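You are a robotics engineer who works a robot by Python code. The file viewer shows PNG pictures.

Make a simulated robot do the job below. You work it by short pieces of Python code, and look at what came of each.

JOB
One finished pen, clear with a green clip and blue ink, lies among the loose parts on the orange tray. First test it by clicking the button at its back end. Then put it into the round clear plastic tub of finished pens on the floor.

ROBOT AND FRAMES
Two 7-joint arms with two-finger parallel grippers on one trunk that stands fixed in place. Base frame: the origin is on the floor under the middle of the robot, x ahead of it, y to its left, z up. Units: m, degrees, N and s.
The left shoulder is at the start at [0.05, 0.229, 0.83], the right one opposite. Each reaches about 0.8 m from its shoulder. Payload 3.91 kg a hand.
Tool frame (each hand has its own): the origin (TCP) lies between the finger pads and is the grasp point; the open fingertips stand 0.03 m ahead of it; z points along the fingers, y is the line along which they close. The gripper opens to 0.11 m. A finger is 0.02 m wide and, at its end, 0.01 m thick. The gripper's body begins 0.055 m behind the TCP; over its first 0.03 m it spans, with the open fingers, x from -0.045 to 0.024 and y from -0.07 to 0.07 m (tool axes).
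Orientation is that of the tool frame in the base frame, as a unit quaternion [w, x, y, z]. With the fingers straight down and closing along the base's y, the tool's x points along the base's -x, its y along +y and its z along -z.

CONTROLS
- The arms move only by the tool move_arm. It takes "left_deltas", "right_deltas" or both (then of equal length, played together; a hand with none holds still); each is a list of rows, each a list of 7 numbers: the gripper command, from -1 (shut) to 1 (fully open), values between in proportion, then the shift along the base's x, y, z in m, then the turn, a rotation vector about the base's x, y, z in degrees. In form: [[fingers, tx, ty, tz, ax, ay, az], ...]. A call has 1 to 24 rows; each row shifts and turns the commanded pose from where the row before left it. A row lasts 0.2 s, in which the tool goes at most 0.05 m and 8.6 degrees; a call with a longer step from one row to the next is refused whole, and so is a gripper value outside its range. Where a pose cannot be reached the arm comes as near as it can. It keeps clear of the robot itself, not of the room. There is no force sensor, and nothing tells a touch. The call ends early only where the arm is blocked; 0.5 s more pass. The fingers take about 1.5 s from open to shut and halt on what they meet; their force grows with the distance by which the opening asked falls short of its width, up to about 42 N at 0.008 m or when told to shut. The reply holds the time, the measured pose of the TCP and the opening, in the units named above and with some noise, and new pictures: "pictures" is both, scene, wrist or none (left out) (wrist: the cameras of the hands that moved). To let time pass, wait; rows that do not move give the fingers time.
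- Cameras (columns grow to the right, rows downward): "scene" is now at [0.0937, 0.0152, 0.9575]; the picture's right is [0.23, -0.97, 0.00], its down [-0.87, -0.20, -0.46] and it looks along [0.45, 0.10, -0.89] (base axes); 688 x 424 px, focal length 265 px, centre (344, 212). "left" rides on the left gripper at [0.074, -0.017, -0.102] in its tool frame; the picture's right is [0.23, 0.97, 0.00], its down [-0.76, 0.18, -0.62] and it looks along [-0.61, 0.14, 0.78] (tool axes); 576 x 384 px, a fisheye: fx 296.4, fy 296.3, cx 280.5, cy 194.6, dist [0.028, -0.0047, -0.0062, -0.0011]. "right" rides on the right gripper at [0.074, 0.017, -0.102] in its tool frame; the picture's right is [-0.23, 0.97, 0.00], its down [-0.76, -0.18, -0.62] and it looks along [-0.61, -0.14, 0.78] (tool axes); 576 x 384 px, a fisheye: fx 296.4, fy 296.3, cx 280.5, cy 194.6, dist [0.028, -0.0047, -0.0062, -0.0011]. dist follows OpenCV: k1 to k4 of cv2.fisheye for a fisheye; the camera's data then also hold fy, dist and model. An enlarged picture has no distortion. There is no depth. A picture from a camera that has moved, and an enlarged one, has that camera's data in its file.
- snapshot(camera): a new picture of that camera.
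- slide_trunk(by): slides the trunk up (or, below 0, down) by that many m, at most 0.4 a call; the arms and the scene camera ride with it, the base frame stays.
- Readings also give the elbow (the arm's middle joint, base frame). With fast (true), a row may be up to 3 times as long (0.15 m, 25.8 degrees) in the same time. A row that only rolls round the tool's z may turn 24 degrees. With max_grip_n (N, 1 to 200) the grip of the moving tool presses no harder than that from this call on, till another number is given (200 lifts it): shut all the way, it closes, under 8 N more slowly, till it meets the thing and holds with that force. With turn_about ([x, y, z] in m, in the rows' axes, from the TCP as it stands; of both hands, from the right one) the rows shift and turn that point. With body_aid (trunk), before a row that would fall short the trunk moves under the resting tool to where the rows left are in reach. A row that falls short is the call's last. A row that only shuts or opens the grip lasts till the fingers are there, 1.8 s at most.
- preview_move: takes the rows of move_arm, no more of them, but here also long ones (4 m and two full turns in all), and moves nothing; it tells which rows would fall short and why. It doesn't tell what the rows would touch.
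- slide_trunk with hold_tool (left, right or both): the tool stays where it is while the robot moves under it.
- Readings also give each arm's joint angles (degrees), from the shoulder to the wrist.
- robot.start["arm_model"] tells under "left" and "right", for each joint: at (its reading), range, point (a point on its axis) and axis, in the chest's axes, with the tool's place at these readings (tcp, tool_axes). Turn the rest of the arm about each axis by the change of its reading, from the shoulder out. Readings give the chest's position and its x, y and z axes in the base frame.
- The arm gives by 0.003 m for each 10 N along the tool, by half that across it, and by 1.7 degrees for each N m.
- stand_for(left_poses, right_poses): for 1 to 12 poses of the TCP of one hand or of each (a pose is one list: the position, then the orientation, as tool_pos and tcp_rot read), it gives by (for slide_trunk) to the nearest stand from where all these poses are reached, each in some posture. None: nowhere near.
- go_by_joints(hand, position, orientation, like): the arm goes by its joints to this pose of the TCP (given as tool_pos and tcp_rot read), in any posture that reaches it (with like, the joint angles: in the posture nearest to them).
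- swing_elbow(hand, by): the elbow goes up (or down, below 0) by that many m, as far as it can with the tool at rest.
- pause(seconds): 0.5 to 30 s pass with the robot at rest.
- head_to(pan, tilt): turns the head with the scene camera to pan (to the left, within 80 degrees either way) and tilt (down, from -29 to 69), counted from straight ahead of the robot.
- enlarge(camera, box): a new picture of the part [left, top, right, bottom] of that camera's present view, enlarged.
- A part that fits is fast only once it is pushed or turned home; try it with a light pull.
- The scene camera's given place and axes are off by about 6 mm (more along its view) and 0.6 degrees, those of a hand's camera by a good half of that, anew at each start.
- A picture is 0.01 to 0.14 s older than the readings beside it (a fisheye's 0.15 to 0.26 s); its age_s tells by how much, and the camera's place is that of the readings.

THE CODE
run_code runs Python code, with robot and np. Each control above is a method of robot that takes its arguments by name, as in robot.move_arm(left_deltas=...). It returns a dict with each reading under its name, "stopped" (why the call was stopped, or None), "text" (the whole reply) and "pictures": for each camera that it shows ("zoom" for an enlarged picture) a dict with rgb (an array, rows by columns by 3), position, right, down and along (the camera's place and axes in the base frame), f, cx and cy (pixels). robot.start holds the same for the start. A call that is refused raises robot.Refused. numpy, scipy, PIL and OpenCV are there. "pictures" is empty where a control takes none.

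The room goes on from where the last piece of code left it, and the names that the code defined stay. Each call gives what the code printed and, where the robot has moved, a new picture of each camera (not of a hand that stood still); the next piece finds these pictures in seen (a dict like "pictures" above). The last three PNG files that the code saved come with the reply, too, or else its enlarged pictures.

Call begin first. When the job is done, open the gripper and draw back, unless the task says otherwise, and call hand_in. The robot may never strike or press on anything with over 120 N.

Request:
begin()

```text
The code runs in /workdir/runs/start0.
time: 0.0
left_tool_pos: [0.2757, 0.3458, 0.5277]
left_tcp_rot: [0.0, 0.0, 1.0, 0.0]
left_opening: 0.1097
left_joint angles: [-21.2, 74.6, 2.0, 133.5, 66.0, -86.0, 41.2]
left_elbow: [0.0375, 0.5254, 0.7466]
right_tool_pos: [0.4751, 0.0745, 0.5658]
right_tcp_rot: [0.0, 0.0, 1.0, -0.001]
right_opening: 0.11
right_joint angles: [86.3, -2.2, -99.4, 68.1, -90.0, 80.0, -109.3]
right_elbow: [0.3562, -0.1998, 0.8096]
trunk travel left (down, up): [-0.05, 0.453]
chest position: [0.0003, 0.0002, 0.8303]
chest axes: [[1.0, 0.0, 0.0], [0.0, 1.0, 0.0], [0.0, 0.0, 1.0]]
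head pan, tilt: [13.2, 62.8]
at 0 s; pictures: scene, right, left
```

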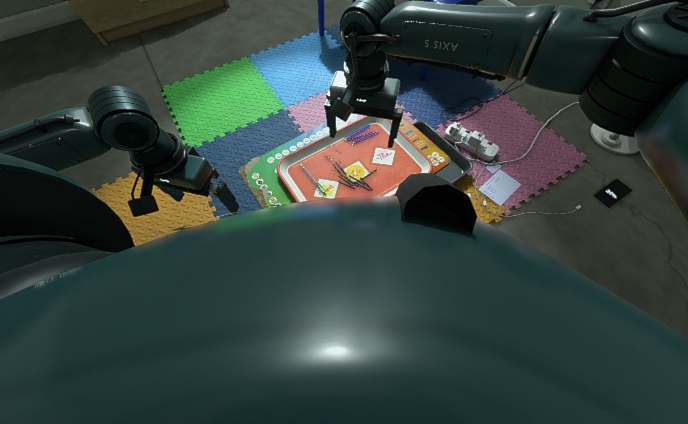

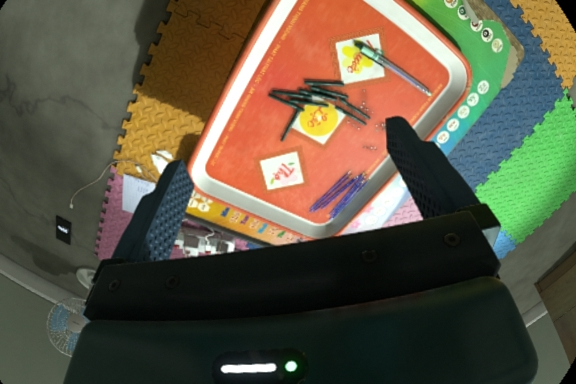

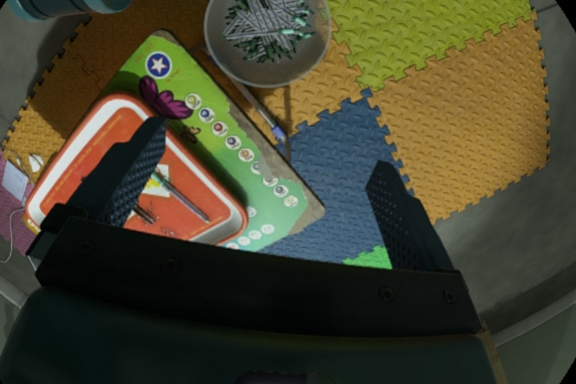

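```python
print(robot.start.keys())
print(robot.start['arm_model'])
for k,p in robot.start['pictures'].items():
    print(k,{a:b for a,b in p.items() if a!='rgb'})
r=robot.enlarge(camera='right',box=[330,20,450,110])
r=robot.enlarge(camera='scene',box=[240,100,480,240])
r=robot.enlarge(camera='left',box=[180,0,380,150])
print(r['text'])
print({a:b for a,b in r['pictures']['zoom'].items() if a!='rgb'})
```

```text
dict_keys(['stopped', 'text', 'time', 'left_tool_pos', 'left_tcp_rot', 'left_opening', 'left_joint angles', 'left_elbow', 'right_tool_pos', 'right_tcp_rot', 'right_opening', 'right_joint angles', 'right_elbow', 'trunk travel left (down, up)', 'chest position', 'chest axes', 'head pan, tilt', 'pictures', 'arm_model'])
{'left': {'at': [-21.15, 74.61, 1.97, 133.49, 65.95, -86.05, 41.18], 'range': [[-66.0, 170.0], [-23.0, 147.0], [-147.0, 147.0], [2.0, 144.0], [-164.0, 164.0], [-115.0, 115.0], [-172.0, 172.0]], 'point': [[0.05, 0.1646, 0.0], [0.05, 0.229, 0.0], [0.0411, 0.3187, -0.023], [0.0392, 0.5281, -0.0833], [0.1229, 0.4791, -0.0981], [0.276, 0.3451, -0.1121], [0.276, 0.3451, -0.1671]], 'axis': [[0.0, -1.0, 0.0], [0.9326, 0.0, -0.3608], [0.0958, -0.9641, 0.2476], [-0.3156, -0.2653, -0.911], [-0.7508, 0.6569, 0.0688], [-0.6585, -0.7526, 0.0001], [0.0, 0.0001, 1.0]], 'slides': [False, False, False, False, False, False, False], 'tcp': [0.276, 0.3451, -0.3021], 'tool_axes': [[-1.0, 0.0001, 0.0], [0.0001, 1.0, -0.0001], [0.0, -0.0001, -1.0]]}, 'right': {'at': [86.31, -2.24, -99.41, 68.14, -90.0, 80.03, -109.29], 'range': [[-66.0, 170.0], [-23.0, 147.0], [-147.0, 147.0], [2.0, 144.0], [-164.0, 164.0], [-115.0, 115.0], [-172.0, 172.0]], 'point': [[0.05, -0.1646, 0.0], [0.05, -0.229, 0.0], [0.1427, -0.2254, -0.006], [0.3581, -0.1971, -0.0232], [0.4083, -0.1145, -0.0398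], [0.4747, 0.0751, -0.0751], [0.4748, 0.0751, -0.1301]], 'axis': [[0.0, -1.0, 0.0], [-0.0644, 0.0, -0.9979], [0.9972, 0.0392, -0.0644], [0.0571, 0.1634, 0.9849], [0.3258, 0.9295, -0.1731], [-0.9437, 0.3307, -0.0002], [0.0002, 0.0, -1.0]], 'slides': [False, False, False, False, False, False, False], 'tcp': [0.4748, 0.0751, -0.2651], 'tool_axes': [[-1.0, 0.0003, -0.0002], [0.0003, 1.0, 0.0], [0.0002, 0.0, -1.0]]}}
scene {'position': array([0.0937, 0.0152, 0.9575]), 'right': array([ 0.2292, -0.9734,  0.    ]), 'down': array([-0.8655, -0.2038, -0.4575]), 'along': array([ 0.4453,  0.1049, -0.8892]), 'f': 265.2, 'cx': 344.0, 'cy': 212.0, 'age_s': 0.109}
right {'position': array([0.4012, 0.0918, 0.6671]), 'right': array([2.274e-01, 9.738e-01, 8.000e-04]), 'down': array([ 0.7603, -0.1781,  0.6246]), 'along': array([ 0.6084, -0.1415, -0.781 ]), 'f': 296.4, 'cx': 280.5, 'cy': 194.6, 'fy': 296.3, 'dist': array([ 0.028 , -0.0047, -0.0062, -0.0011]), 'model': 'fisheye', 'age_s': 0.187}
left {'position': array([0.2017, 0.3277, 0.6292]), 'right': array([-0.226 ,  0.9742,  0.0011]), 'down': array([0.7621, 0.1761, 0.6231]), 'along': array([ 0.6067,  0.1417, -0.7822]), 'f': 296.4, 'cx': 280.5, 'cy': 194.6, 'fy': 296.3, 'dist': array([ 0.028 , -0.0047, -0.0062, -0.0011]), 'model': 'fisheye', 'age_s': 0.235}
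2.38 times; it has an f, cx and cy of its own
{'position': array([0.2017, 0.3277, 0.6292]), 'right': array([-0.226 ,  0.9742,  0.0011]), 'down': array([0.7621, 0.1761, 0.6231]), 'along': array([ 0.6067,  0.1417, -0.7822]), 'f': 705.3, 'cx': 289.4, 'cy': 621.6, 'age_s': 0.235}
at 0 s; pictures: 002_zoom.png, 003_zoom.png, 004_zoom.png
```

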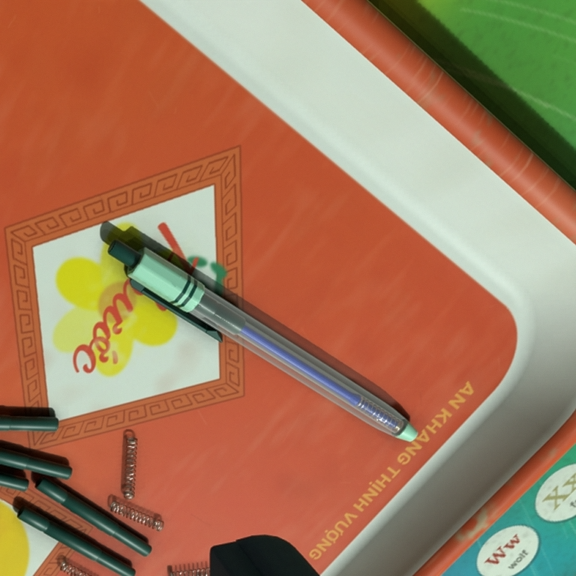

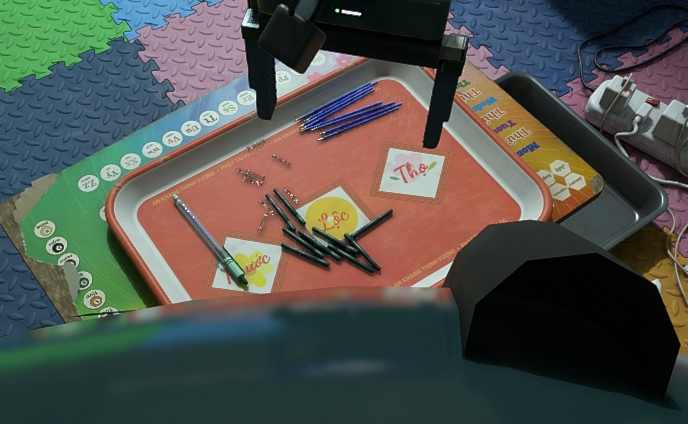

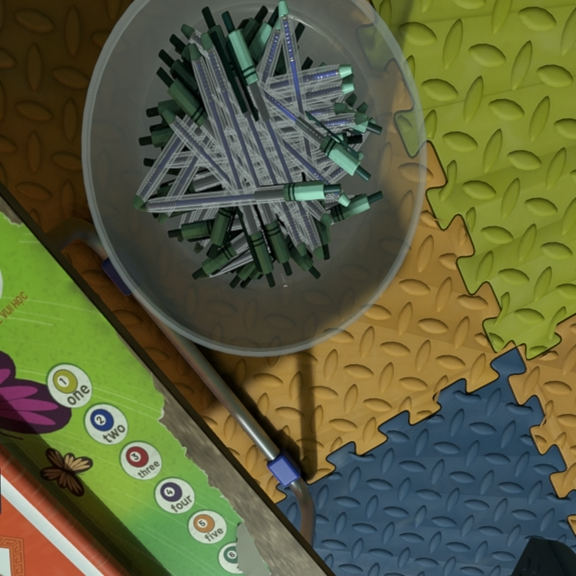

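```python
import cv2
from PIL import Image
from scipy.spatial.transform import Rotation as R
def ray(p,u,v):
    if p.get('model')=='fisheye':
        K=np.array([[p['f'],0,p['cx']],[0,p['fy'],p['cy']],[0,0,1.]])
        x,y=cv2.fisheye.undistortPoints(np.array([[[u,v]]],float),K,np.array(p['dist'],float))[0,0]
    else:
        x,y=(u-p['cx'])/p['f'],(v-p['cy'])/p['f']
    d=np.array(p['along'])+x*np.array(p['right'])+y*np.array(p['down'])
    return np.array(p['position'],float),d/np.linalg.norm(d)
def proj(p,X):
    d=np.array(X,float)-p['position']
    c=np.array([d@p['right'],d@p['down'],d@p['along']])
    if p.get('model')=='fisheye':
        r=np.hypot(c[0],c[1]);th=np.arctan2(r,c[2]);k=p['dist']
        td=th*(1+k[0]*th**2+k[1]*th**4+k[2]*th**6+k[3]*th**8)
        return np.array([p['cx']+p['f']*td*c[0]/r,p['cy']+p['fy']*td*c[1]/r])
    return np.array([p['cx']+p['f']*c[0]/c[2],p['cy']+p['f']*c[1]/c[2]])
def tri(*rays):
    A=np.zeros((3,3));b=np.zeros(3)
    for o,d in rays:
        M=np.eye(3)-np.outer(d,d);A+=M;b+=M@o
    X=np.linalg.solve(A,b)
    return X,[round(float(np.linalg.norm(np.cross(X-o,d))),4) for o,d in rays]
def onz(p,u,v,z):
    o,d=ray(p,u,v);return o+d*(z-o[2])/d[2]
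def Q2R(q): return R.from_quat([q[1],q[2],q[3],q[0]])
def R2Q(r):
    q=r.as_quat();return [q[3],q[0],q[1],q[2]]
np.set_printoptions(precision=4,suppress=True)
S=robot.start['pictures']
def zoom(cam,box): return robot.enlarge(camera=cam,box=box)['pictures']['zoom']
zr=zoom('right',[340,20,450,110])
zs=zoom('scene',[285,155,355,205])
zl=zoom('left',[135,150,225,240])
```

```text
at 0 s; pictures: 005_zoom.png, 006_zoom.png, 007_zoom.png
```

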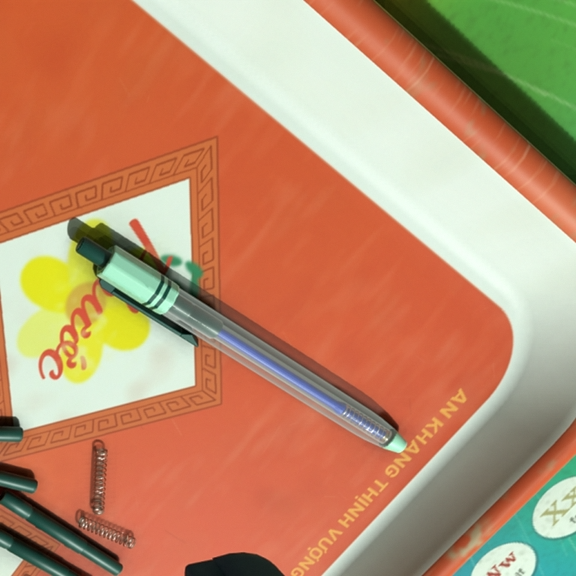

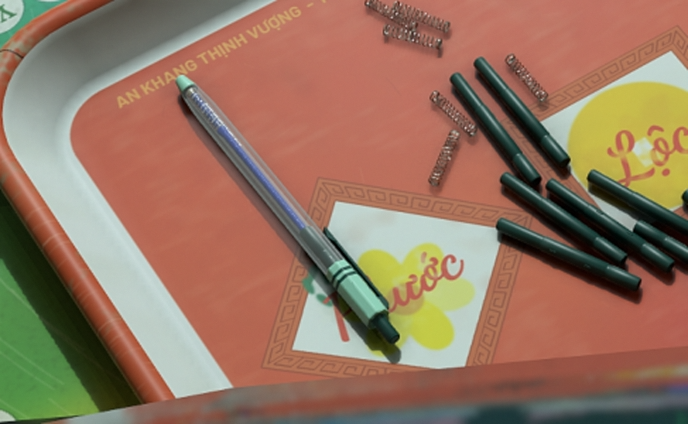

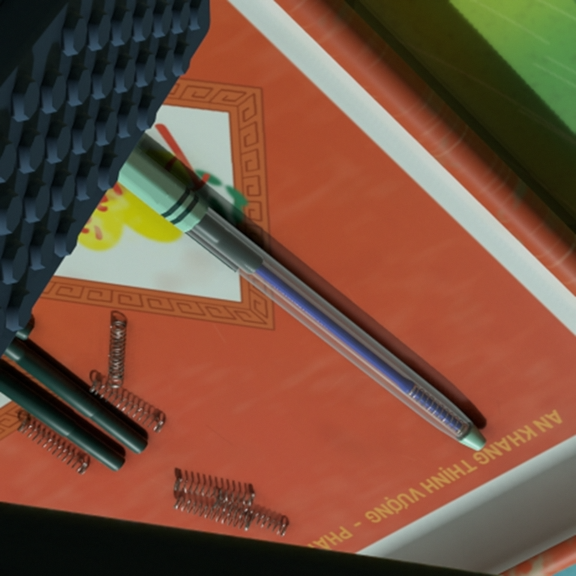

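```python
tip=tri(ray(zr,407,450),ray(zs,180,76),ray(zl,484,447));print('tip',tip)
print('tip r,l',tri(ray(zr,407,450),ray(zl,484,447)))
print('tip r,s',tri(ray(zr,407,450),ray(zs,180,76)))
print('btn',tri(ray(zr,80,246),ray(zs,394,339)))
print('card corner',tri(ray(zr,195,386),ray(zs,334,202),ray(zl,241,301)))
print('card corner2',tri(ray(zr,190,179),ray(zs,292,350),ray(zl,229,112)))
print('band',tri(ray(zr,170,303),ray(zs,336,268),ray(zl,198,218)))
```

```text
tip (array([0.5859, 0.2848, 0.2533]), [0.0054, 0.0067, 0.0017])
tip r,l (array([0.5825, 0.2875, 0.2572]), [0.0015, 0.0015])
tip r,s (array([0.57  , 0.2719, 0.2821]), [0.0047, 0.0047])
btn (array([0.4899, 0.1709, 0.2563]), [0.0052, 0.0052])
card corner (array([0.5469, 0.2108, 0.2479]), [0.005, 0.0055, 0.0007])
card corner2 (array([0.4807, 0.2084, 0.2475]), [0.0054, 0.0057, 0.0008])
band (array([0.5157, 0.2008, 0.252 ]), [0.0051, 0.0054, 0.0009])
at 0 s; pictures: none, as the robot has not moved
```

```python
ST=dict(robot.start)
GR={'left':1.0,'right':1.0}
def upd(r):
    for k,v in r.items():
        if k not in('pictures',): ST[k]=v
    return r
def pose(h): return np.array(ST[h+'_tool_pos'],float),Q2R(ST[h+'_tcp_rot'])
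def rows_to(h,p=None,rot=None,g=None,step=0.03,astep=7,n=None):
    p0,r0=pose(h)
    dp=np.zeros(3) if p is None else np.array(p,float)-p0
    dr=np.zeros(3) if rot is None else np.degrees((rot*r0.inv()).as_rotvec())
    if n is None: n=max(1,int(np.ceil(max(np.linalg.norm(dp)/step,np.linalg.norm(dr)/astep))))
    g=GR[h] if g is None else g
    return [[float(g),*map(float,dp/n),*map(float,dr/n)] for _ in range(n)]
def show(h):
    p,r=pose(h)
    print(h,p,'x',r.as_matrix()[:,0],'z',r.as_matrix()[:,2],'open',ST[h+'_opening'],'J',ST[h+'_joint angles'],'el',ST[h+'_elbow'])
def go(h,p=None,rot=None,g=None,step=0.03,astep=7,pics='none',**kw):
    rows=rows_to(h,p,rot,g,step,astep)
    if g is not None: GR[h]=g
    for i in range(0,len(rows),24):
        r=upd(robot.move_arm(**{h+'_deltas':rows[i:i+24]},pictures=pics,**kw))
        if r['stopped']: print('STOPPED',r['stopped']);break
    show(h);return r
def prev(h,p=None,rot=None):
    r=robot.preview_move(**{h+'_deltas':rows_to(h,p,rot,n=12)});print(r['text'])
R0=Q2R([0,0,1,0])
def down(yaw): return R.from_euler('z',yaw,degrees=True)*R0
print(robot.stand_for(left_poses=[[0.536,0.229,0.28,*R2Q(down(51.5))]])['text'])
print(robot.stand_for(left_poses=[[0.536,0.229,0.28,*R2Q(down(51.5))],[0.24,0.31,0.12,*R2Q(down(0))]])['text'])
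prev('left',[0.536,0.229,0.28],down(51.5))
prev('right',[0.42,-0.12,0.57],down(0))
```

```text
by: None
by: None
every row is in reach
every row is in reach
at 0 s; pictures: scene
```

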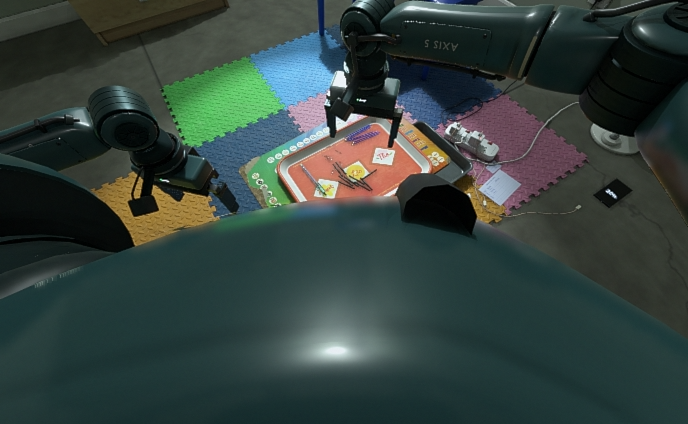

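```python
go('right',[0.40,-0.12,0.57],down(0))
r=upd(robot.slide_trunk(by=-0.045));print(r['text'])
prev('left',[0.536,0.229,0.275],down(51.5))
def tilt(yaw,t):
    # lean the fingers toward the -x of tool (forward) by t deg
    return down(yaw)*R.from_euler('y',-t,degrees=True)
for t in (0,5,10,15):
    print(t,tilt(51.5,t).as_matrix()[:,2],robot.stand_for(left_poses=[[0.536,0.229,0.28,*R2Q(tilt(51.5,t))]])['text'])
go('left',[0.46,0.26,0.44],down(25))
za=robot.snapshot(camera='left')['pictures']['left']
```

```text
right [ 0.3988 -0.1182  0.5693] x [-1.  0.  0.] z [ 0.  0. -1.] open 0.11 J [89.6, 36.8, -102.9, 112.6, -95.5, 77.9, -103.7] el [0.3086, -0.398, 0.8242]
time: 3.1
left_tool_pos: [0.2761, 0.3442, 0.482]
left_tcp_rot: [0.0, 0.0, 1.0, 0.0]
left_opening: 0.1097
left_joint angles: [-21.0, 74.4, 1.5, 133.3, 65.5, -85.9, 41.0]
left_elbow: [0.0412, 0.5299, 0.7021]
right_tool_pos: [0.399, -0.1191, 0.5251]
right_tcp_rot: [0.0, 0.0, 1.0, -0.001]
right_opening: 0.11
right_joint angles: [89.8, 36.6, -103.6, 112.3, -95.4, 77.4, -103.6]
right_elbow: [0.31, -0.3976, 0.7827]
trunk travel left (down, up): [-0.005, 0.498]
chest position: [-0.0001, -0.0005, 0.788]
chest axes: [[1.0, 0.0, 0.0], [0.0, 1.0, 0.0], [0.0, 0.0, 1.0]]
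head pan, tilt: [13.2, 62.8]
every row is in reach
0 [ 0.  0. -1.] by: 0.0
5 [ 0.0543  0.0682 -0.9962] by: 0.0
10 [ 0.1081  0.1359 -0.9848] by: 0.0
15 [ 0.1611  0.2026 -0.9659] by: 0.0
left [0.4612 0.2618 0.4426] x [-0.9066 -0.422   0.0015] z [-0.0024  0.0015 -1.    ] open 0.1097 J [32.3, 35.5, -33.6, 95.3, 46.5, -103.7, 56.2] el [0.2012, 0.3991, 0.5749]
at 5 s; pictures: scene, right, left
```

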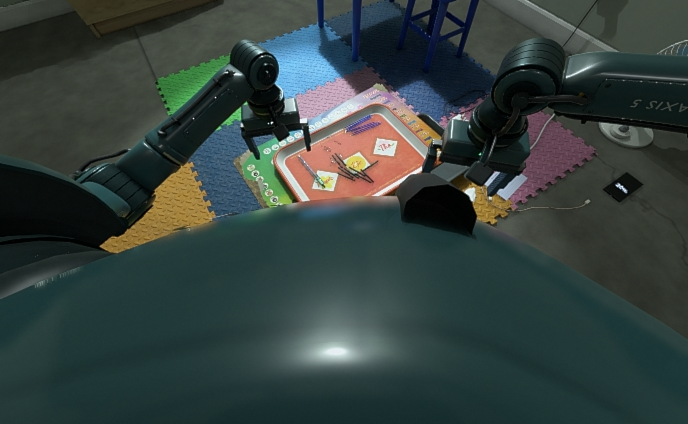

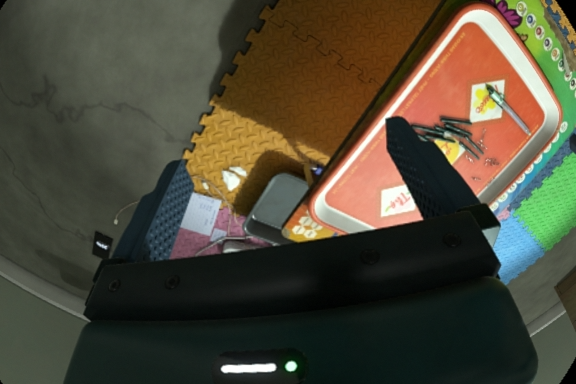

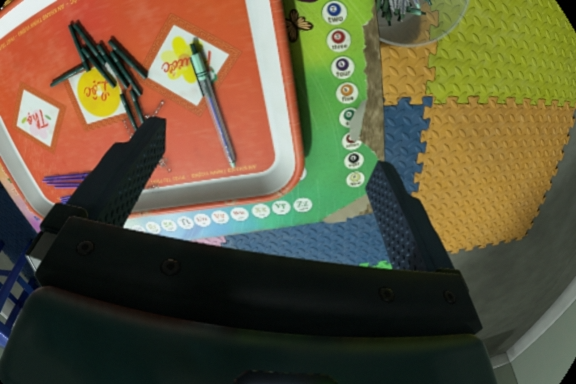

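```python
z1=zoom('left',[135,20,295,180])
go('left',[0.536,0.229,0.37],down(51.5))
f2=robot.snapshot(camera='left')['pictures']['left']
a=proj(f2,[0.49,0.171,0.256]);b=proj(f2,[0.583,0.287,0.256]);print(a,b)
c=(a+b)/2
z2=zoom('left',[int(c[0]-110),max(0,int(c[1]-110)),int(c[0]+110),int(c[1]+110)])
```

```text
left [0.5377 0.2281 0.3682] x [-0.6233 -0.7819  0.0001] z [-0.0035  0.0027 -1.    ] open 0.1097 J [39.6, 19.2, -34.8, 64.6, 34.9, -91.9, 71.7] el [0.2497, 0.3196, 0.5629]
[307.0841   1.2859] [261.6155 176.9384]
at 6 s; pictures: scene, left, 023_zoom.png, 026_zoom.png
```

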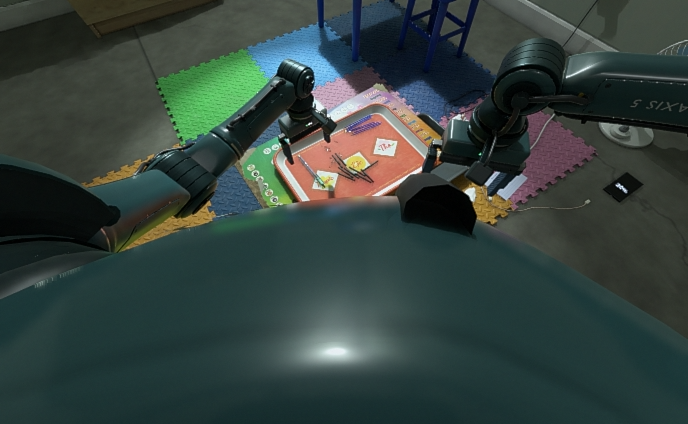

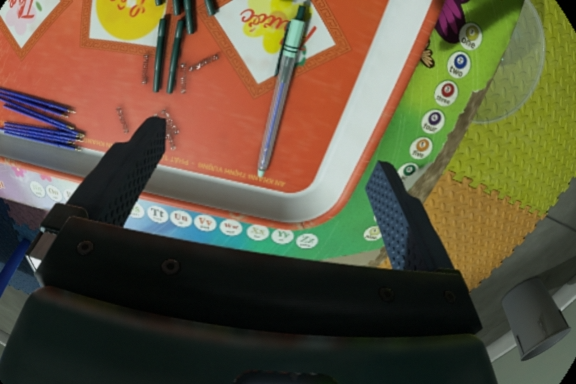

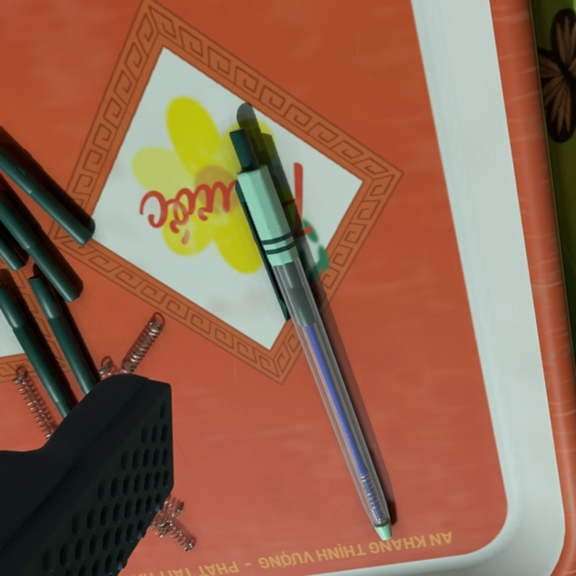

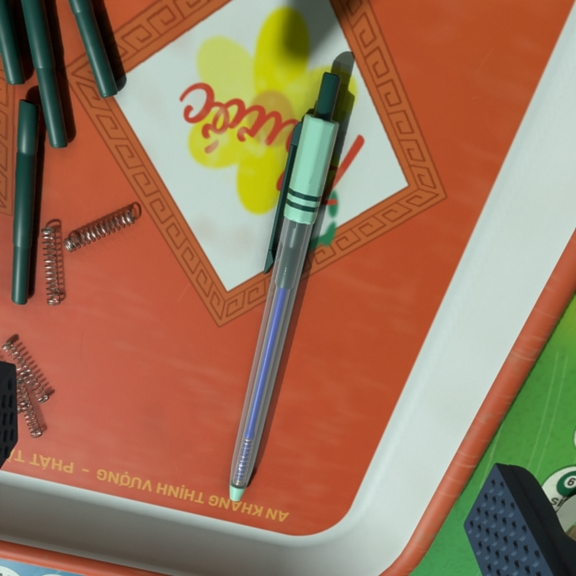

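```python
print('tip',tri(ray(z1,387,540),ray(z2,235,500),ray(zl,484,447)))
print('tip12',tri(ray(z1,387,540),ray(z2,235,500)))
print('btn',tri(ray(z1,237,130),ray(z2,331,73),ray(zr,80,246)))
print('btn12',tri(ray(z1,237,130),ray(z2,331,73)))
print('c1',tri(ray(z1,273,349),ray(z2,226,292),ray(zl,241,301),ray(zr,195,386)))
print('c1 12',tri(ray(z1,273,349),ray(z2,226,292)))
print('c2',tri(ray(z1,362,182),ray(z2,409,186),ray(zl,229,112),ray(zr,190,179)))
print('c2 12',tri(ray(z1,362,182),ray(z2,409,186)))
for z in (0.25,0.255,0.26):
    print(z,onz(z2,235,500,z),onz(z2,331,73,z),onz(z1,387,540,z),onz(z1,237,130,z))
```

```text
tip (array([0.5839, 0.2868, 0.2549]), [0.0005, 0.0001, 0.0007])
tip12 (array([0.5841, 0.287 , 0.2553]), [0.0002, 0.0002])
btn (array([0.4918, 0.1744, 0.2504]), [0.002, 0.0027, 0.0031])
btn12 (array([0.4932, 0.1727, 0.2422]), [0.0008, 0.0008])
c1 (array([0.5464, 0.2135, 0.2491]), [0.0013, 0.0025, 0.0019, 0.002])
c1 12 (array([0.5499, 0.2144, 0.2405]), [0.001, 0.001])
c2 (array([0.4807, 0.2106, 0.2478]), [0.0008, 0.0023, 0.0019, 0.0032])
c2 12 (array([0.4819, 0.2106, 0.2414]), [0.0004, 0.0004])
0.25 [0.5858 0.2899 0.25  ] [0.494  0.1728 0.25  ] [0.5876 0.2885 0.25  ] [0.4905 0.1731 0.25  ]
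0.255 [0.584  0.2869 0.255 ] [0.4942 0.1725 0.255 ] [0.5845 0.2872 0.255 ] [0.489  0.1737 0.255 ]
0.26 [0.5821 0.2839 0.26  ] [0.4944 0.1722 0.26  ] [0.5813 0.2859 0.26  ] [0.4875 0.1744 0.26  ]
at 6 s; pictures: none, as the robot has not moved
```

```python
views=[]
def grab(h='left',P=(0.535,0.2,0.25),half=120):
    r=upd(robot.pause(seconds=0.6))
    f=robot.snapshot(camera=h)['pictures'][h]
    c=proj(f,P);c=np.clip(c,[half,half],[576-half,384-half])
    z=zoom(h,[int(c[0]-half),int(c[1]-half),int(c[0]+half),int(c[1]+half)])
    views.append(dict(h=h,f=f,z=z,pose=pose(h)))
grab()
for p,rot in [([0.47,0.20,0.36],down(51.5)),([0.50,0.15,0.37],down(80)),([0.48,0.22,0.37],down(0)),([0.47,0.27,0.38],down(-25)),([0.50,0.19,0.34],down(40))]:
    go('left',p,rot);grab()
Image.fromarray(np.vstack([np.hstack([v['z']['rgb'] for v in views[:3]]),np.hstack([v['z']['rgb'] for v in views[3:6]])])).save('m.png')
```

```text
left [0.4662 0.1996 0.3605] x [-0.6163 -0.7875 -0.0028] z [ 0.008  -0.0028 -1.    ] open 0.1097 J [27.4, 22.8, -34.4, 84.9, 33.2, -95.9, 81.1] el [0.1984, 0.3377, 0.5365]
left [0.5023 0.1506 0.3695] x [-0.1733 -0.9849 -0.001 ] z [-0.0041  0.0018 -1.    ] open 0.1097 J [33.1, 10.9, -32.0, 73.8, 25.3, -98.0, 106.8] el [0.2325, 0.2777, 0.5388]
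left [0.4795 0.2207 0.37  ] x [-1.     0.004 -0.004] z [ 0.004 -0.002 -1.   ] open 0.1097 J [34.7, 29.7, -44.5, 82.5, 43.6, -91.3, 32.4] el [0.2177, 0.3703, 0.5665]
left [0.4701 0.2686 0.3798] x [-0.9033  0.429  -0.0059] z [ 0.0059 -0.0013 -1.    ] open 0.1097 J [34.8, 38.7, -46.0, 86.2, 50.1, -88.8, 5.8] el [0.2061, 0.4135, 0.5861]
left [0.5006 0.1916 0.3404] x [-0.7621 -0.6474  0.0082] z [-0.0068 -0.0046 -1.    ] open 0.1097 J [34.3, 19.3, -39.5, 70.9, 35.1, -89.8, 67.6] el [0.2293, 0.3187, 0.5497]
at 19 s; pictures: scene, left, m.png
```

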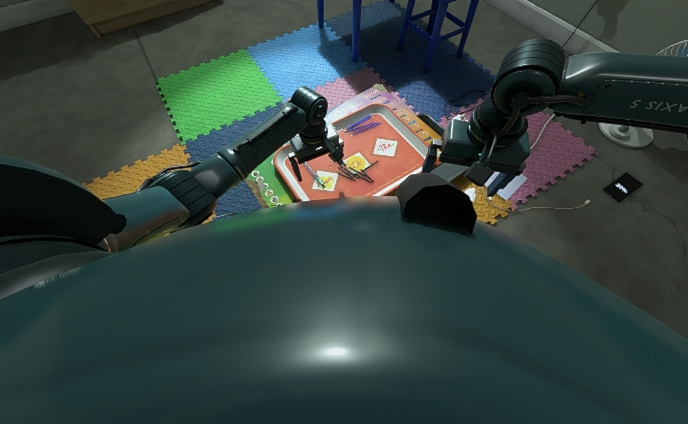

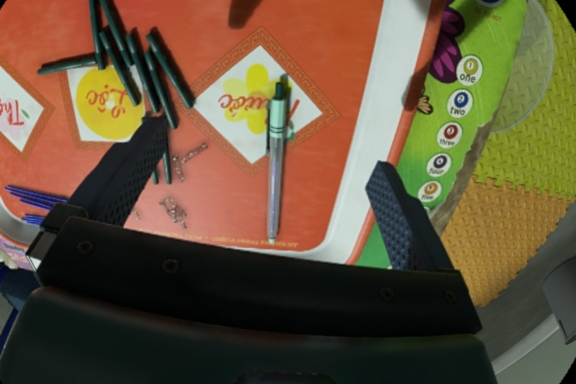

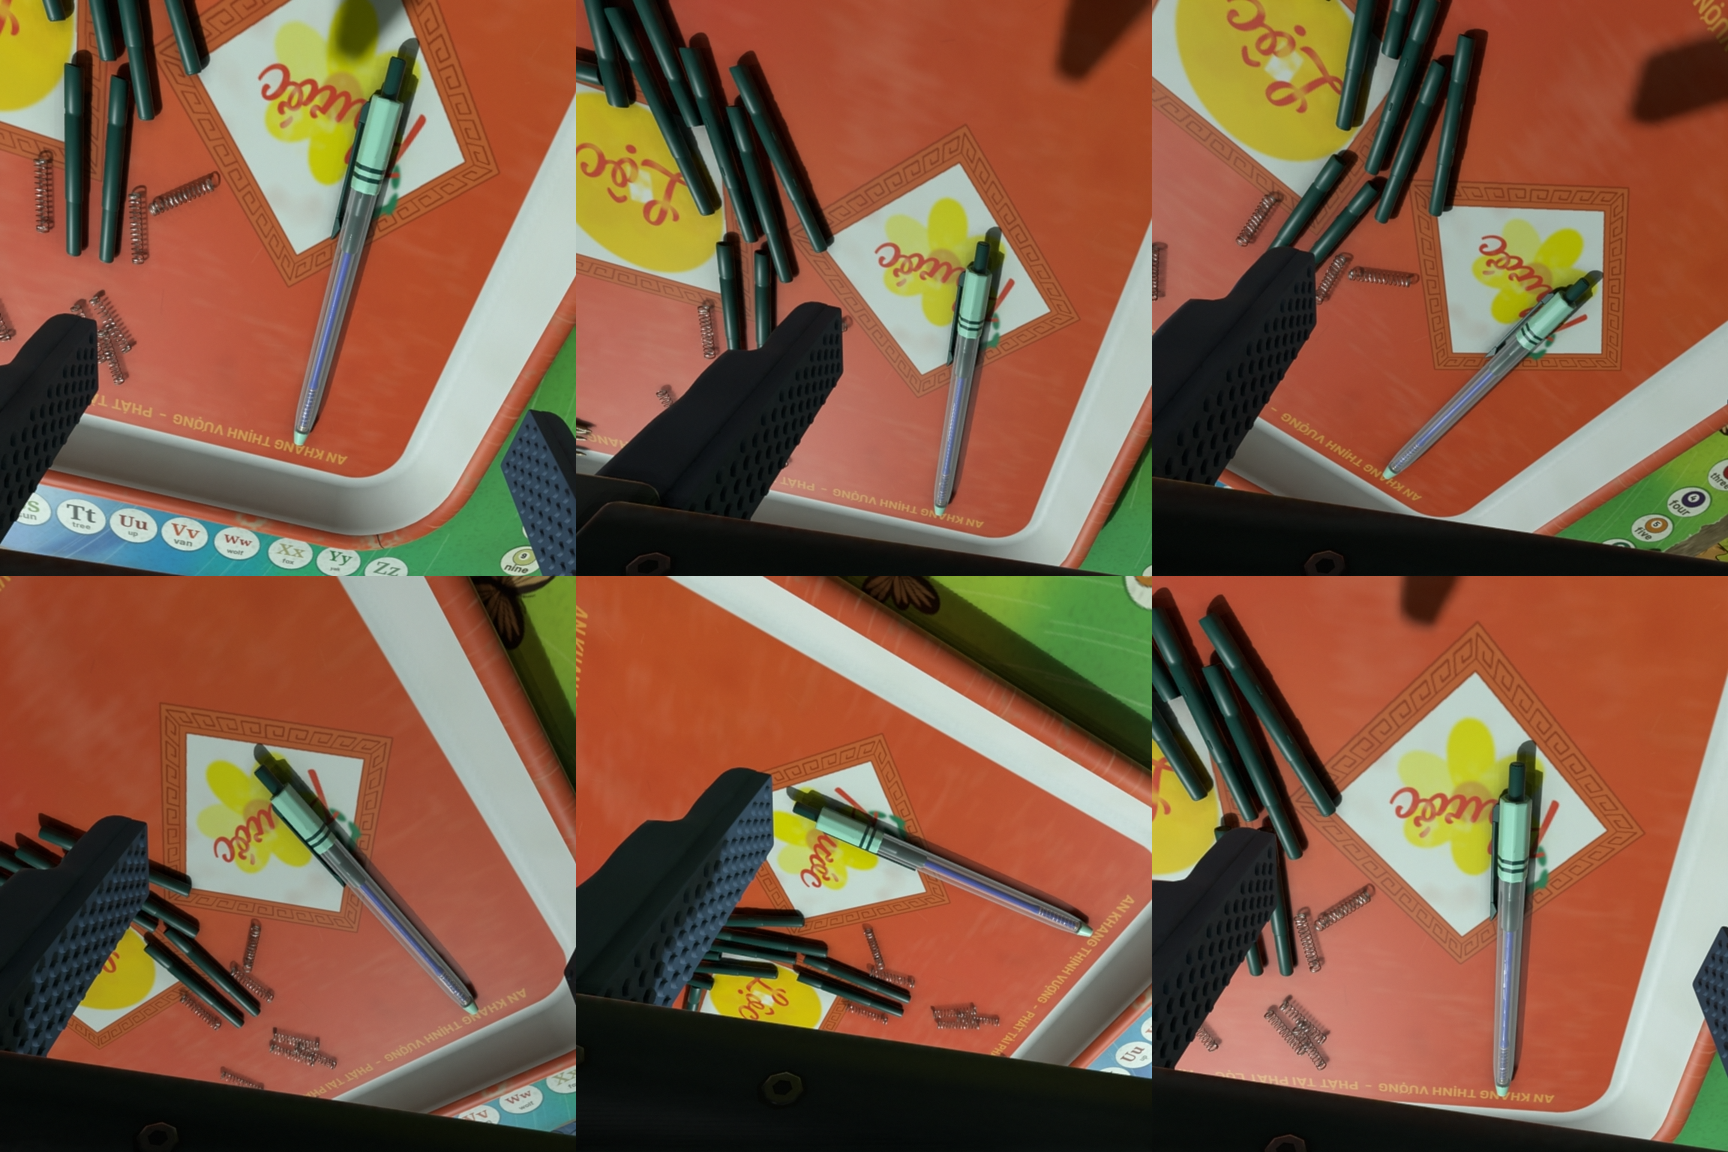

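```python
from scipy.optimize import least_squares
def ortho(p,z0=0.248,x0=0.42,x1=0.64,y0=0.08,y1=0.33,res=0.0003):
    xs=np.arange(x0,x1,res);ys=np.arange(y0,y1,res)
    X,Y=np.meshgrid(xs,ys)
    d=np.stack([X,Y,np.full_like(X,z0)],-1)-p['position']
    c=np.stack([d@p['right'],d@p['down'],d@p['along']],-1)
    u=(p['cx']+p['f']*c[...,0]/c[...,2]).astype(np.float32);v=(p['cy']+p['f']*c[...,1]/c[...,2]).astype(np.float32)
    return cv2.remap(np.ascontiguousarray(p['rgb']),u,v,cv2.INTER_CUBIC),u,v
sift=cv2.SIFT_create(contrastThreshold=0.015)
allz=[v['z'] for v in views]+[z1,zl]
F=[]
for z in allz:
    im,u,v=ortho(z);g=cv2.cvtColor(im,cv2.COLOR_RGB2GRAY)
    m=cv2.erode((im.max(-1)>70).astype(np.uint8),np.ones((5,5),np.uint8))
    k,d=sift.detectAndCompute(g,m)
    pts=np.array([q.pt for q in k],np.float32)
    uv=np.stack([cv2.remap(u,pts[:,:1],pts[:,1:],cv2.INTER_LINEAR)[:,0],cv2.remap(v,pts[:,:1],pts[:,1:],cv2.INTER_LINEAR)[:,0]],-1)
    F.append((pts,d,uv))
M=[]
bf=cv2.BFMatcher()
for i in range(len(F)):
    for j in range(i+1,len(F)):
        mm=[a for a,b in bf.knnMatch(F[i][1],F[j][1],k=2) if a.distance<0.8*b.distance and np.linalg.norm(F[i][0][a.queryIdx]-F[j][0][a.trainIdx])<40]
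        if len(mm)<8: continue
        A=np.array([F[i][0][a.queryIdx] for a in mm]);B=np.array([F[j][0][a.trainIdx] for a in mm])
        H,inl=cv2.findHomography(A,B,cv2.RANSAC,1.2)
        inl=inl.ravel()>0
        M.append((i,j,np.array([F[i][2][a.queryIdx] for a in mm])[inl],np.array([F[j][2][a.trainIdx] for a in mm])[inl]))
        print(i,j,len(mm),inl.sum(),np.median(B-A,0)*0.3,end=' | ')
def corr(p,x):
    C=np.stack([p['right'],p['down'],p['along']],1)
    C2=C@R.from_rotvec(x[3:6]).as_matrix()
    q=dict(p);q['position']=p['position']+C@x[:3];q['right'],q['down'],q['along']=C2.T
    return q
def hits(p,uv,z):
    d=p['along']+np.outer((uv[:,0]-p['cx'])/p['f'],p['right'])+np.outer((uv[:,1]-p['cy'])/p['f'],p['down'])
    return p['position']+d*((z-p['position'][2])/d[:,2])[:,None]
def res(x):
    cs=[corr(corr(z,x[:6]),x[7+6*i:13+6*i]) for i,z in enumerate(allz)]
    out=[((hits(cs[i],a,x[6])-hits(cs[j],b,x[6]))[:,:2].ravel())/0.0004 for i,j,a,b in M]
    out.append(x[:3]/0.003);out.append(x[3:6]/0.006)
    e=x[7:].reshape(-1,6);out.append((e[:,:3]/0.0004).ravel());out.append((e[:,3:]/0.001).ravel())
    return np.concatenate(out)
x0=np.zeros(7+6*len(allz));x0[6]=0.248
s=least_squares(res,x0,loss='soft_l1',x_scale=0.001)
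print('\n',s.x[:7],np.degrees(s.x[3:6]),np.sqrt(np.mean(s.fun**2)))
print(np.sqrt(np.diag(np.linalg.inv(s.jac.T@s.jac)))[:7])
print(s.x[7:].reshape(-1,6))
CL=s.x[:6].copy();ZT=s.x[6]
```

```text
0 1 359 297 [1.5471 0.9362] | 0 2 382 321 [-0.4015  2.5811] | 0 3 375 324 [-1.4436 -3.9996] | 0 4 346 306 [-0.5858 -5.4357] | 0 5 451 376 [ 1.955  -1.6189] | 0 6 456 394 [ 2.096  -3.0882] | 0 7 327 274 [ 2.2002 -4.4977] | 1 2 546 478 [-1.8777  1.7571] | 1 3 500 445 [-2.6224 -4.8034] | 1 4 387 350 [-1.9331 -6.4812] | 1 5 579 482 [ 0.4379 -2.5973] | 1 6 471 409 [ 0.5799 -3.9367] | 1 7 271 224 [ 0.5702 -5.5111] | 2 3 429 391 [-1.0143 -6.5406] | 2 4 364 339 [-0.1328 -8.0337] | 2 5 444 390 [ 2.2892 -4.2743] | 2 6 403 356 [ 2.3352 -5.6906] | 2 7 250 224 [ 2.6092 -7.17  ] | 3 4 480 397 [ 0.891  -1.5008] | 3 5 479 428 [3.0404 2.226 ] | 3 6 541 453 [3.1961 0.9189] | 3 7 341 281 [ 3.502  -0.5289] | 4 5 327 292 [2.3856 3.8935] | 4 6 371 300 [2.5916 2.4737] | 4 7 374 273 [2.6807 0.9412] | 5 6 532 463 [ 0.145 -1.338] | 5 7 294 249 [ 0.1352 -2.9266] | 6 7 353 301 [-0.0252 -1.4667] | 
 [ 0.0034 -0.0008 -0.0007  0.0038  0.0015  0.0036  0.2495] [0.2168 0.0845 0.2043] 0.18996323474091398
[0.0006 0.002  0.0025 0.0006 0.0016 0.0019 0.0032]
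[[-0.0001  0.     -0.0005 -0.0008 -0.0007 -0.0008]
 [-0.0003 -0.0008  0.     -0.0006  0.0011  0.0002]
 [ 0.0001  0.0002 -0.0009 -0.0008 -0.0003  0.0003]
 [ 0.0001  0.0005  0.     -0.0013 -0.0006  0.0008]
 [-0.0001 -0.0007 -0.0003  0.0012 -0.0008  0.0007]
 [ 0.0013  0.0001  0.0007  0.0006  0.0011  0.0003]
 [ 0.0001  0.      0.0004  0.002   0.0031 -0.0006]
 [-0.0003  0.0001  0.0003  0.0005 -0.0003 -0.0012]]
at 19 s; pictures: none, as the robot has not moved
```

```python
C0=np.array([0.53,0.20,0.25])
cands=[]
for rot in [down(45)*R.from_euler('x',28,degrees=True),down(45)*R.from_euler('x',-22,degrees=True),down(45)*R.from_euler('y',-25,degrees=True),down(45)*R.from_euler('y',15,degrees=True)]:
    p=C0-rot.apply([-0.03,0,0.135])
    cands.append((p,rot));print(p,rot.as_matrix()[:,2]);prev('left',p,rot)
```

```text
[0.464  0.2236 0.3692] [ 0.332  -0.332  -0.8829]
every row is in reach
[0.5445 0.143  0.3752] [-0.2649  0.2649 -0.9272]
every row is in reach
[0.4704 0.1404 0.3597] [ 0.2988  0.2988 -0.9063]
every row is in reach
[0.5342 0.2042 0.3882] [-0.183  -0.183  -0.9659]
every row is in reach
at 19 s; pictures: scene
```

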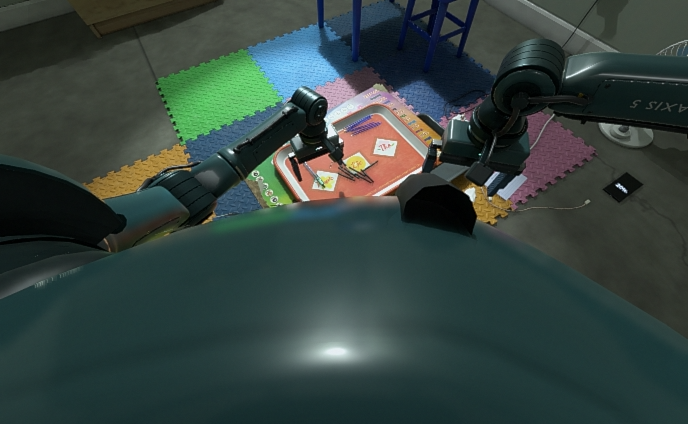

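```python
for p,rot in [cands[0],cands[2],cands[1],cands[3]]:
    go('left',p,rot);grab()
def match(allz):
    F=[]
    for z in allz:
        im,u,v=ortho(z);g=cv2.cvtColor(im,cv2.COLOR_RGB2GRAY)
        m=cv2.erode((im.max(-1)>70).astype(np.uint8),np.ones((5,5),np.uint8))
        k,d=sift.detectAndCompute(g,m)
        pts=np.array([q.pt for q in k],np.float32)
        uv=np.stack([cv2.remap(u,pts[:,:1],pts[:,1:],cv2.INTER_LINEAR)[:,0],cv2.remap(v,pts[:,:1],pts[:,1:],cv2.INTER_LINEAR)[:,0]],-1)
        F.append((pts,d,uv))
    M=[]
    for i in range(len(F)):
        for j in range(i+1,len(F)):
            mm=[a for a,b in bf.knnMatch(F[i][1],F[j][1],k=2) if a.distance<0.8*b.distance and np.linalg.norm(F[i][0][a.queryIdx]-F[j][0][a.trainIdx])<40]
            if len(mm)<8: continue
            A=np.array([F[i][0][a.queryIdx] for a in mm]);B=np.array([F[j][0][a.trainIdx] for a in mm])
            H,inl=cv2.findHomography(A,B,cv2.RANSAC,1.2)
            inl=np.where(inl.ravel()>0)[0][::4]
            M.append((i,j,np.array([F[i][2][a.queryIdx] for a in mm])[inl],np.array([F[j][2][a.trainIdx] for a in mm])[inl]))
    return M
allz=[v['z'] for v in views]+[zl]
M=match(allz)
x0=np.zeros(7+6*len(allz));x0[6]=0.248
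s=least_squares(res,x0,loss='soft_l1',x_scale=0.001)
print('\n',s.x[:7],np.degrees(s.x[3:6]),np.sqrt(np.mean(s.fun**2)))
print(np.sqrt(np.diag(np.linalg.inv(s.jac.T@s.jac)))[:7])
print(s.x[7:].reshape(-1,6))
CL=s.x[:6].copy();ZT=s.x[6]
cs=[corr(corr(z,CL),s.x[7+6*i:13+6*i]) for i,z in enumerate(allz)]
tips=[(299,446),(940-576,516),(1388-1152,476),(476,1013-576),(1092-576,934-576),(1502-1152,1096-576)]
btns=[(399,57),(983-576,243),(1587-1152,281),(260,769-576),(795-576,807-576),(1518-1152,763-576)]
TIP=tri(*[ray(c,*t) for c,t in zip(cs,tips)]);BTN=tri(*[ray(c,*t) for c,t in zip(cs,btns)])
print(TIP,BTN)
Image.fromarray(np.hstack([ortho(cs[0],ZT+0.005)[0][::-1],ortho(cs[9],ZT+0.005)[0][::-1]])).save('o.png')
```

```text
left [0.4638 0.2221 0.3703] x [-0.7042 -0.71   -0.0021] z [ 0.3346 -0.3293 -0.8829] open 0.1097 J [11.2, 33.5, -23.1, 97.5, 45.5, -68.3, 67.1] el [0.1185, 0.3919, 0.5291]
left [0.4697 0.1396 0.3578] x [-0.6424 -0.6393 -0.4226] z [ 0.2957  0.3019 -0.9063] open 0.1097 J [26.3, 14.3, -48.1, 88.0, 3.5, -95.8, 88.0] el [0.1986, 0.2903, 0.5167]
left [0.5454 0.1422 0.3769] x [-0.7085 -0.7057  0.0003] z [-0.2611  0.2618 -0.9291] open 0.1097 J [59.2, -7.0, -38.4, 19.7, 20.6, -95.9, 64.9] el [0.32, 0.1794, 0.6433]
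left [0.5332 0.2054 0.3866] x [-0.6799 -0.6849  0.2622] z [-0.1844 -0.1863 -0.965 ] open 0.1097 J [42.8, 12.0, -22.1, 54.6, 36.0, -101.3, 57.1] el [0.2721, 0.2864, 0.5757]

 [ 0.0043 -0.0015 -0.0002  0.0035 -0.0008  0.0063  0.2485] [ 0.1999 -0.0487  0.3582] 0.21022608351334962
[0.0005 0.0006 0.0009 0.0005 0.001  0.001  0.0009]
[[-0.0006  0.0002 -0.0005 -0.0006 -0.0001 -0.0008]
 [-0.0004 -0.0005  0.     -0.0001  0.0014 -0.    ]
 [-0.0001  0.0005 -0.0008 -0.0004  0.0001 -0.    ]
 [-0.0001  0.0006 -0.0002 -0.0008 -0.0006  0.0004]
 [-0.0004 -0.0007 -0.0006  0.0014 -0.0006  0.0004]
 [ 0.0011  0.0002  0.0006  0.0009  0.0016  0.0001]
 [ 0.0003 -0.0011  0.0004  0.0004 -0.0003  0.0003]
 [-0.0001 -0.0016 -0.0001 -0.001  -0.0005 -0.0003]
 [ 0.0014  0.0004  0.0001  0.0009  0.0011  0.    ]
 [ 0.0001 -0.0002  0.0006 -0.0009 -0.0008  0.0011]
 [ 0.0002  0.0004  0.0002  0.0006 -0.     -0.0015]]
(array([0.5775, 0.2893, 0.2549]), [0.0005, 0.0007, 0.0014, 0.0002, 0.0002, 0.0004]) (array([0.4835, 0.1765, 0.2534]), [0.0003, 0.0003, 0.0006, 0.0007, 0.0005, 0.0002])
at 27 s; pictures: scene, left, o.png
```

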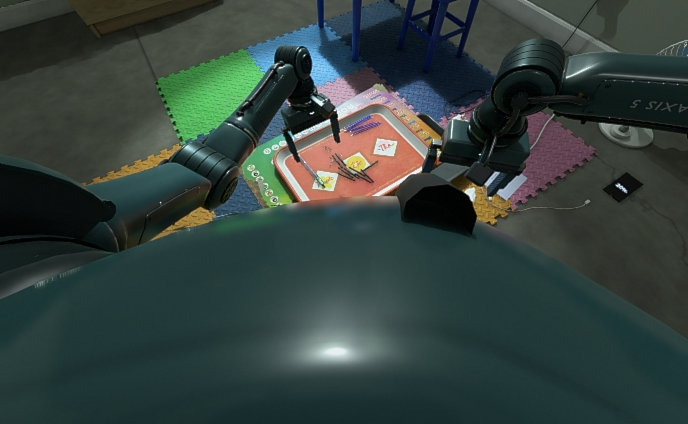

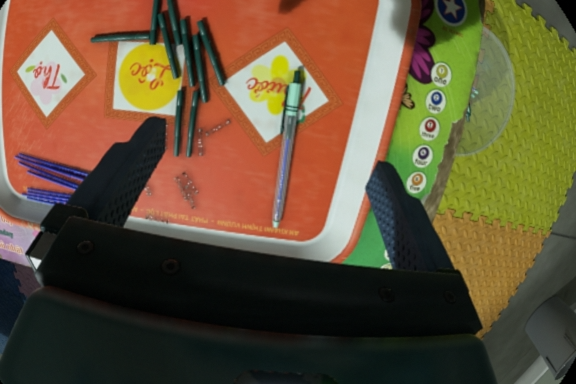

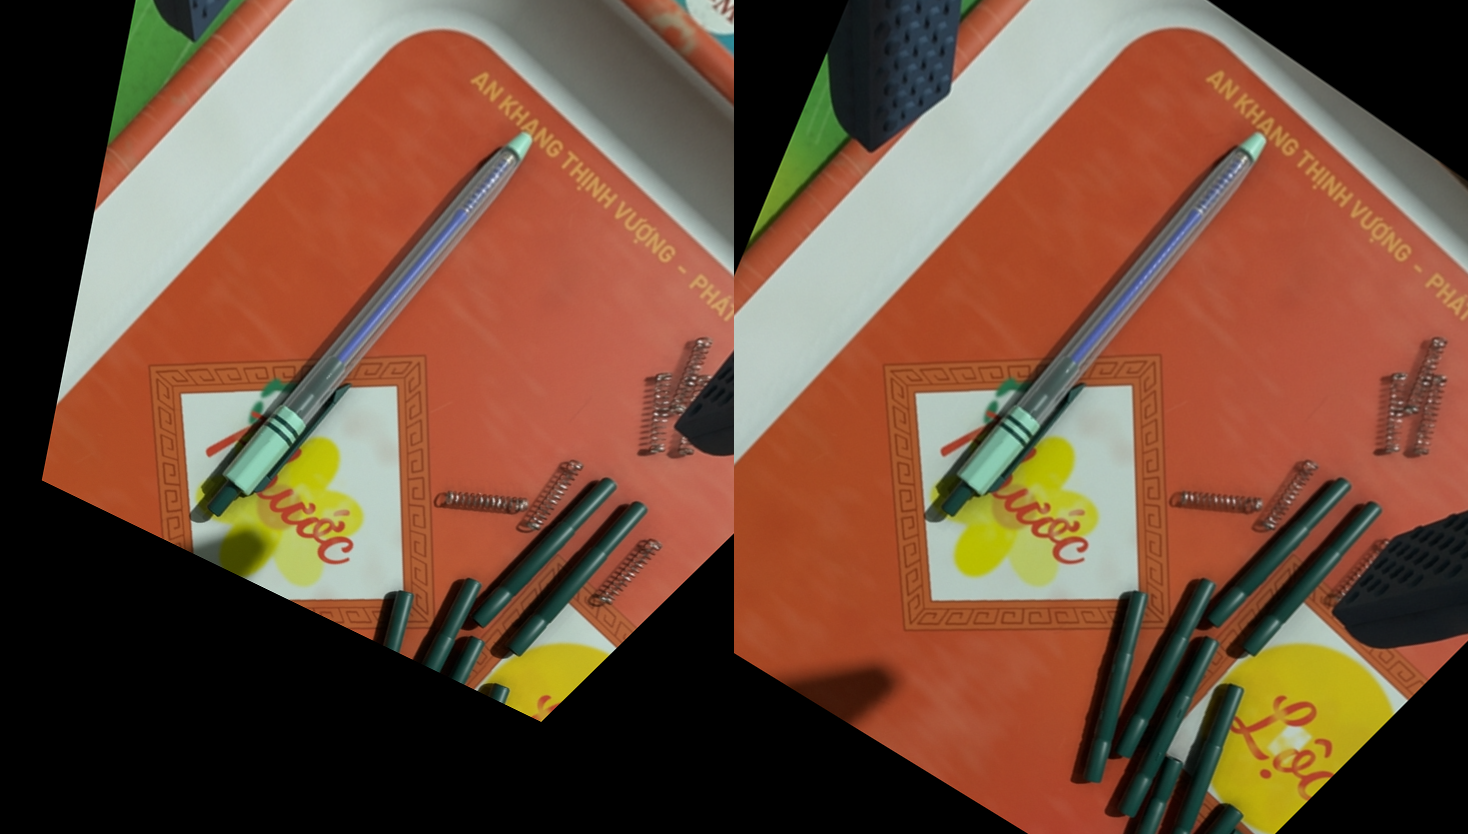

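```python
T=TIP[0];B=BTN[0];D=(T-B);D[2]=0;D/=np.linalg.norm(D);YAW=np.degrees(np.arctan2(D[1],D[0]));print(YAW)
G=B+D*0.073;print(G)
def gcmd(w): return w/0.11*2-1
go('left',[G[0],G[1],0.33],down(YAW),g=gcmd(0.04))
upd(robot.pause(seconds=0.6))
go('left',[G[0],G[1],0.295],down(YAW),step=0.01)
upd(robot.pause(seconds=0.6));show('left')
za=zoom('left',[180,20,380,260])
zb=zoom('scene',[270,140,370,210])
```

```text
50.215290892370525
[0.5302 0.2326 0.2534]
left [0.5313 0.2339 0.3309] x [-0.6441 -0.7649 -0.0027] z [ 0.001   0.0027 -1.    ] open 0.0403 J [35.3, 15.1, -27.5, 60.2, 26.9, -88.1, 64.9] el [0.2392, 0.3006, 0.5505]
left [0.529  0.2324 0.295 ] x [-0.6372 -0.7707 -0.0035] z [ 0.0001  0.0045 -1.    ] open 0.0404 J [35.4, 13.0, -28.0, 52.5, 25.9, -81.6, 63.6] el [0.242, 0.2874, 0.5473]
left [0.5291 0.2321 0.2953] x [-0.6372 -0.7707 -0.0035] z [ 0.0001  0.0045 -1.    ] open 0.0404 J [35.3, 13.0, -28.0, 52.6, 25.9, -81.7, 63.6] el [0.242, 0.2874, 0.5473]
at 30 s; pictures: scene, left, 078_zoom.png, 079_zoom.png
```

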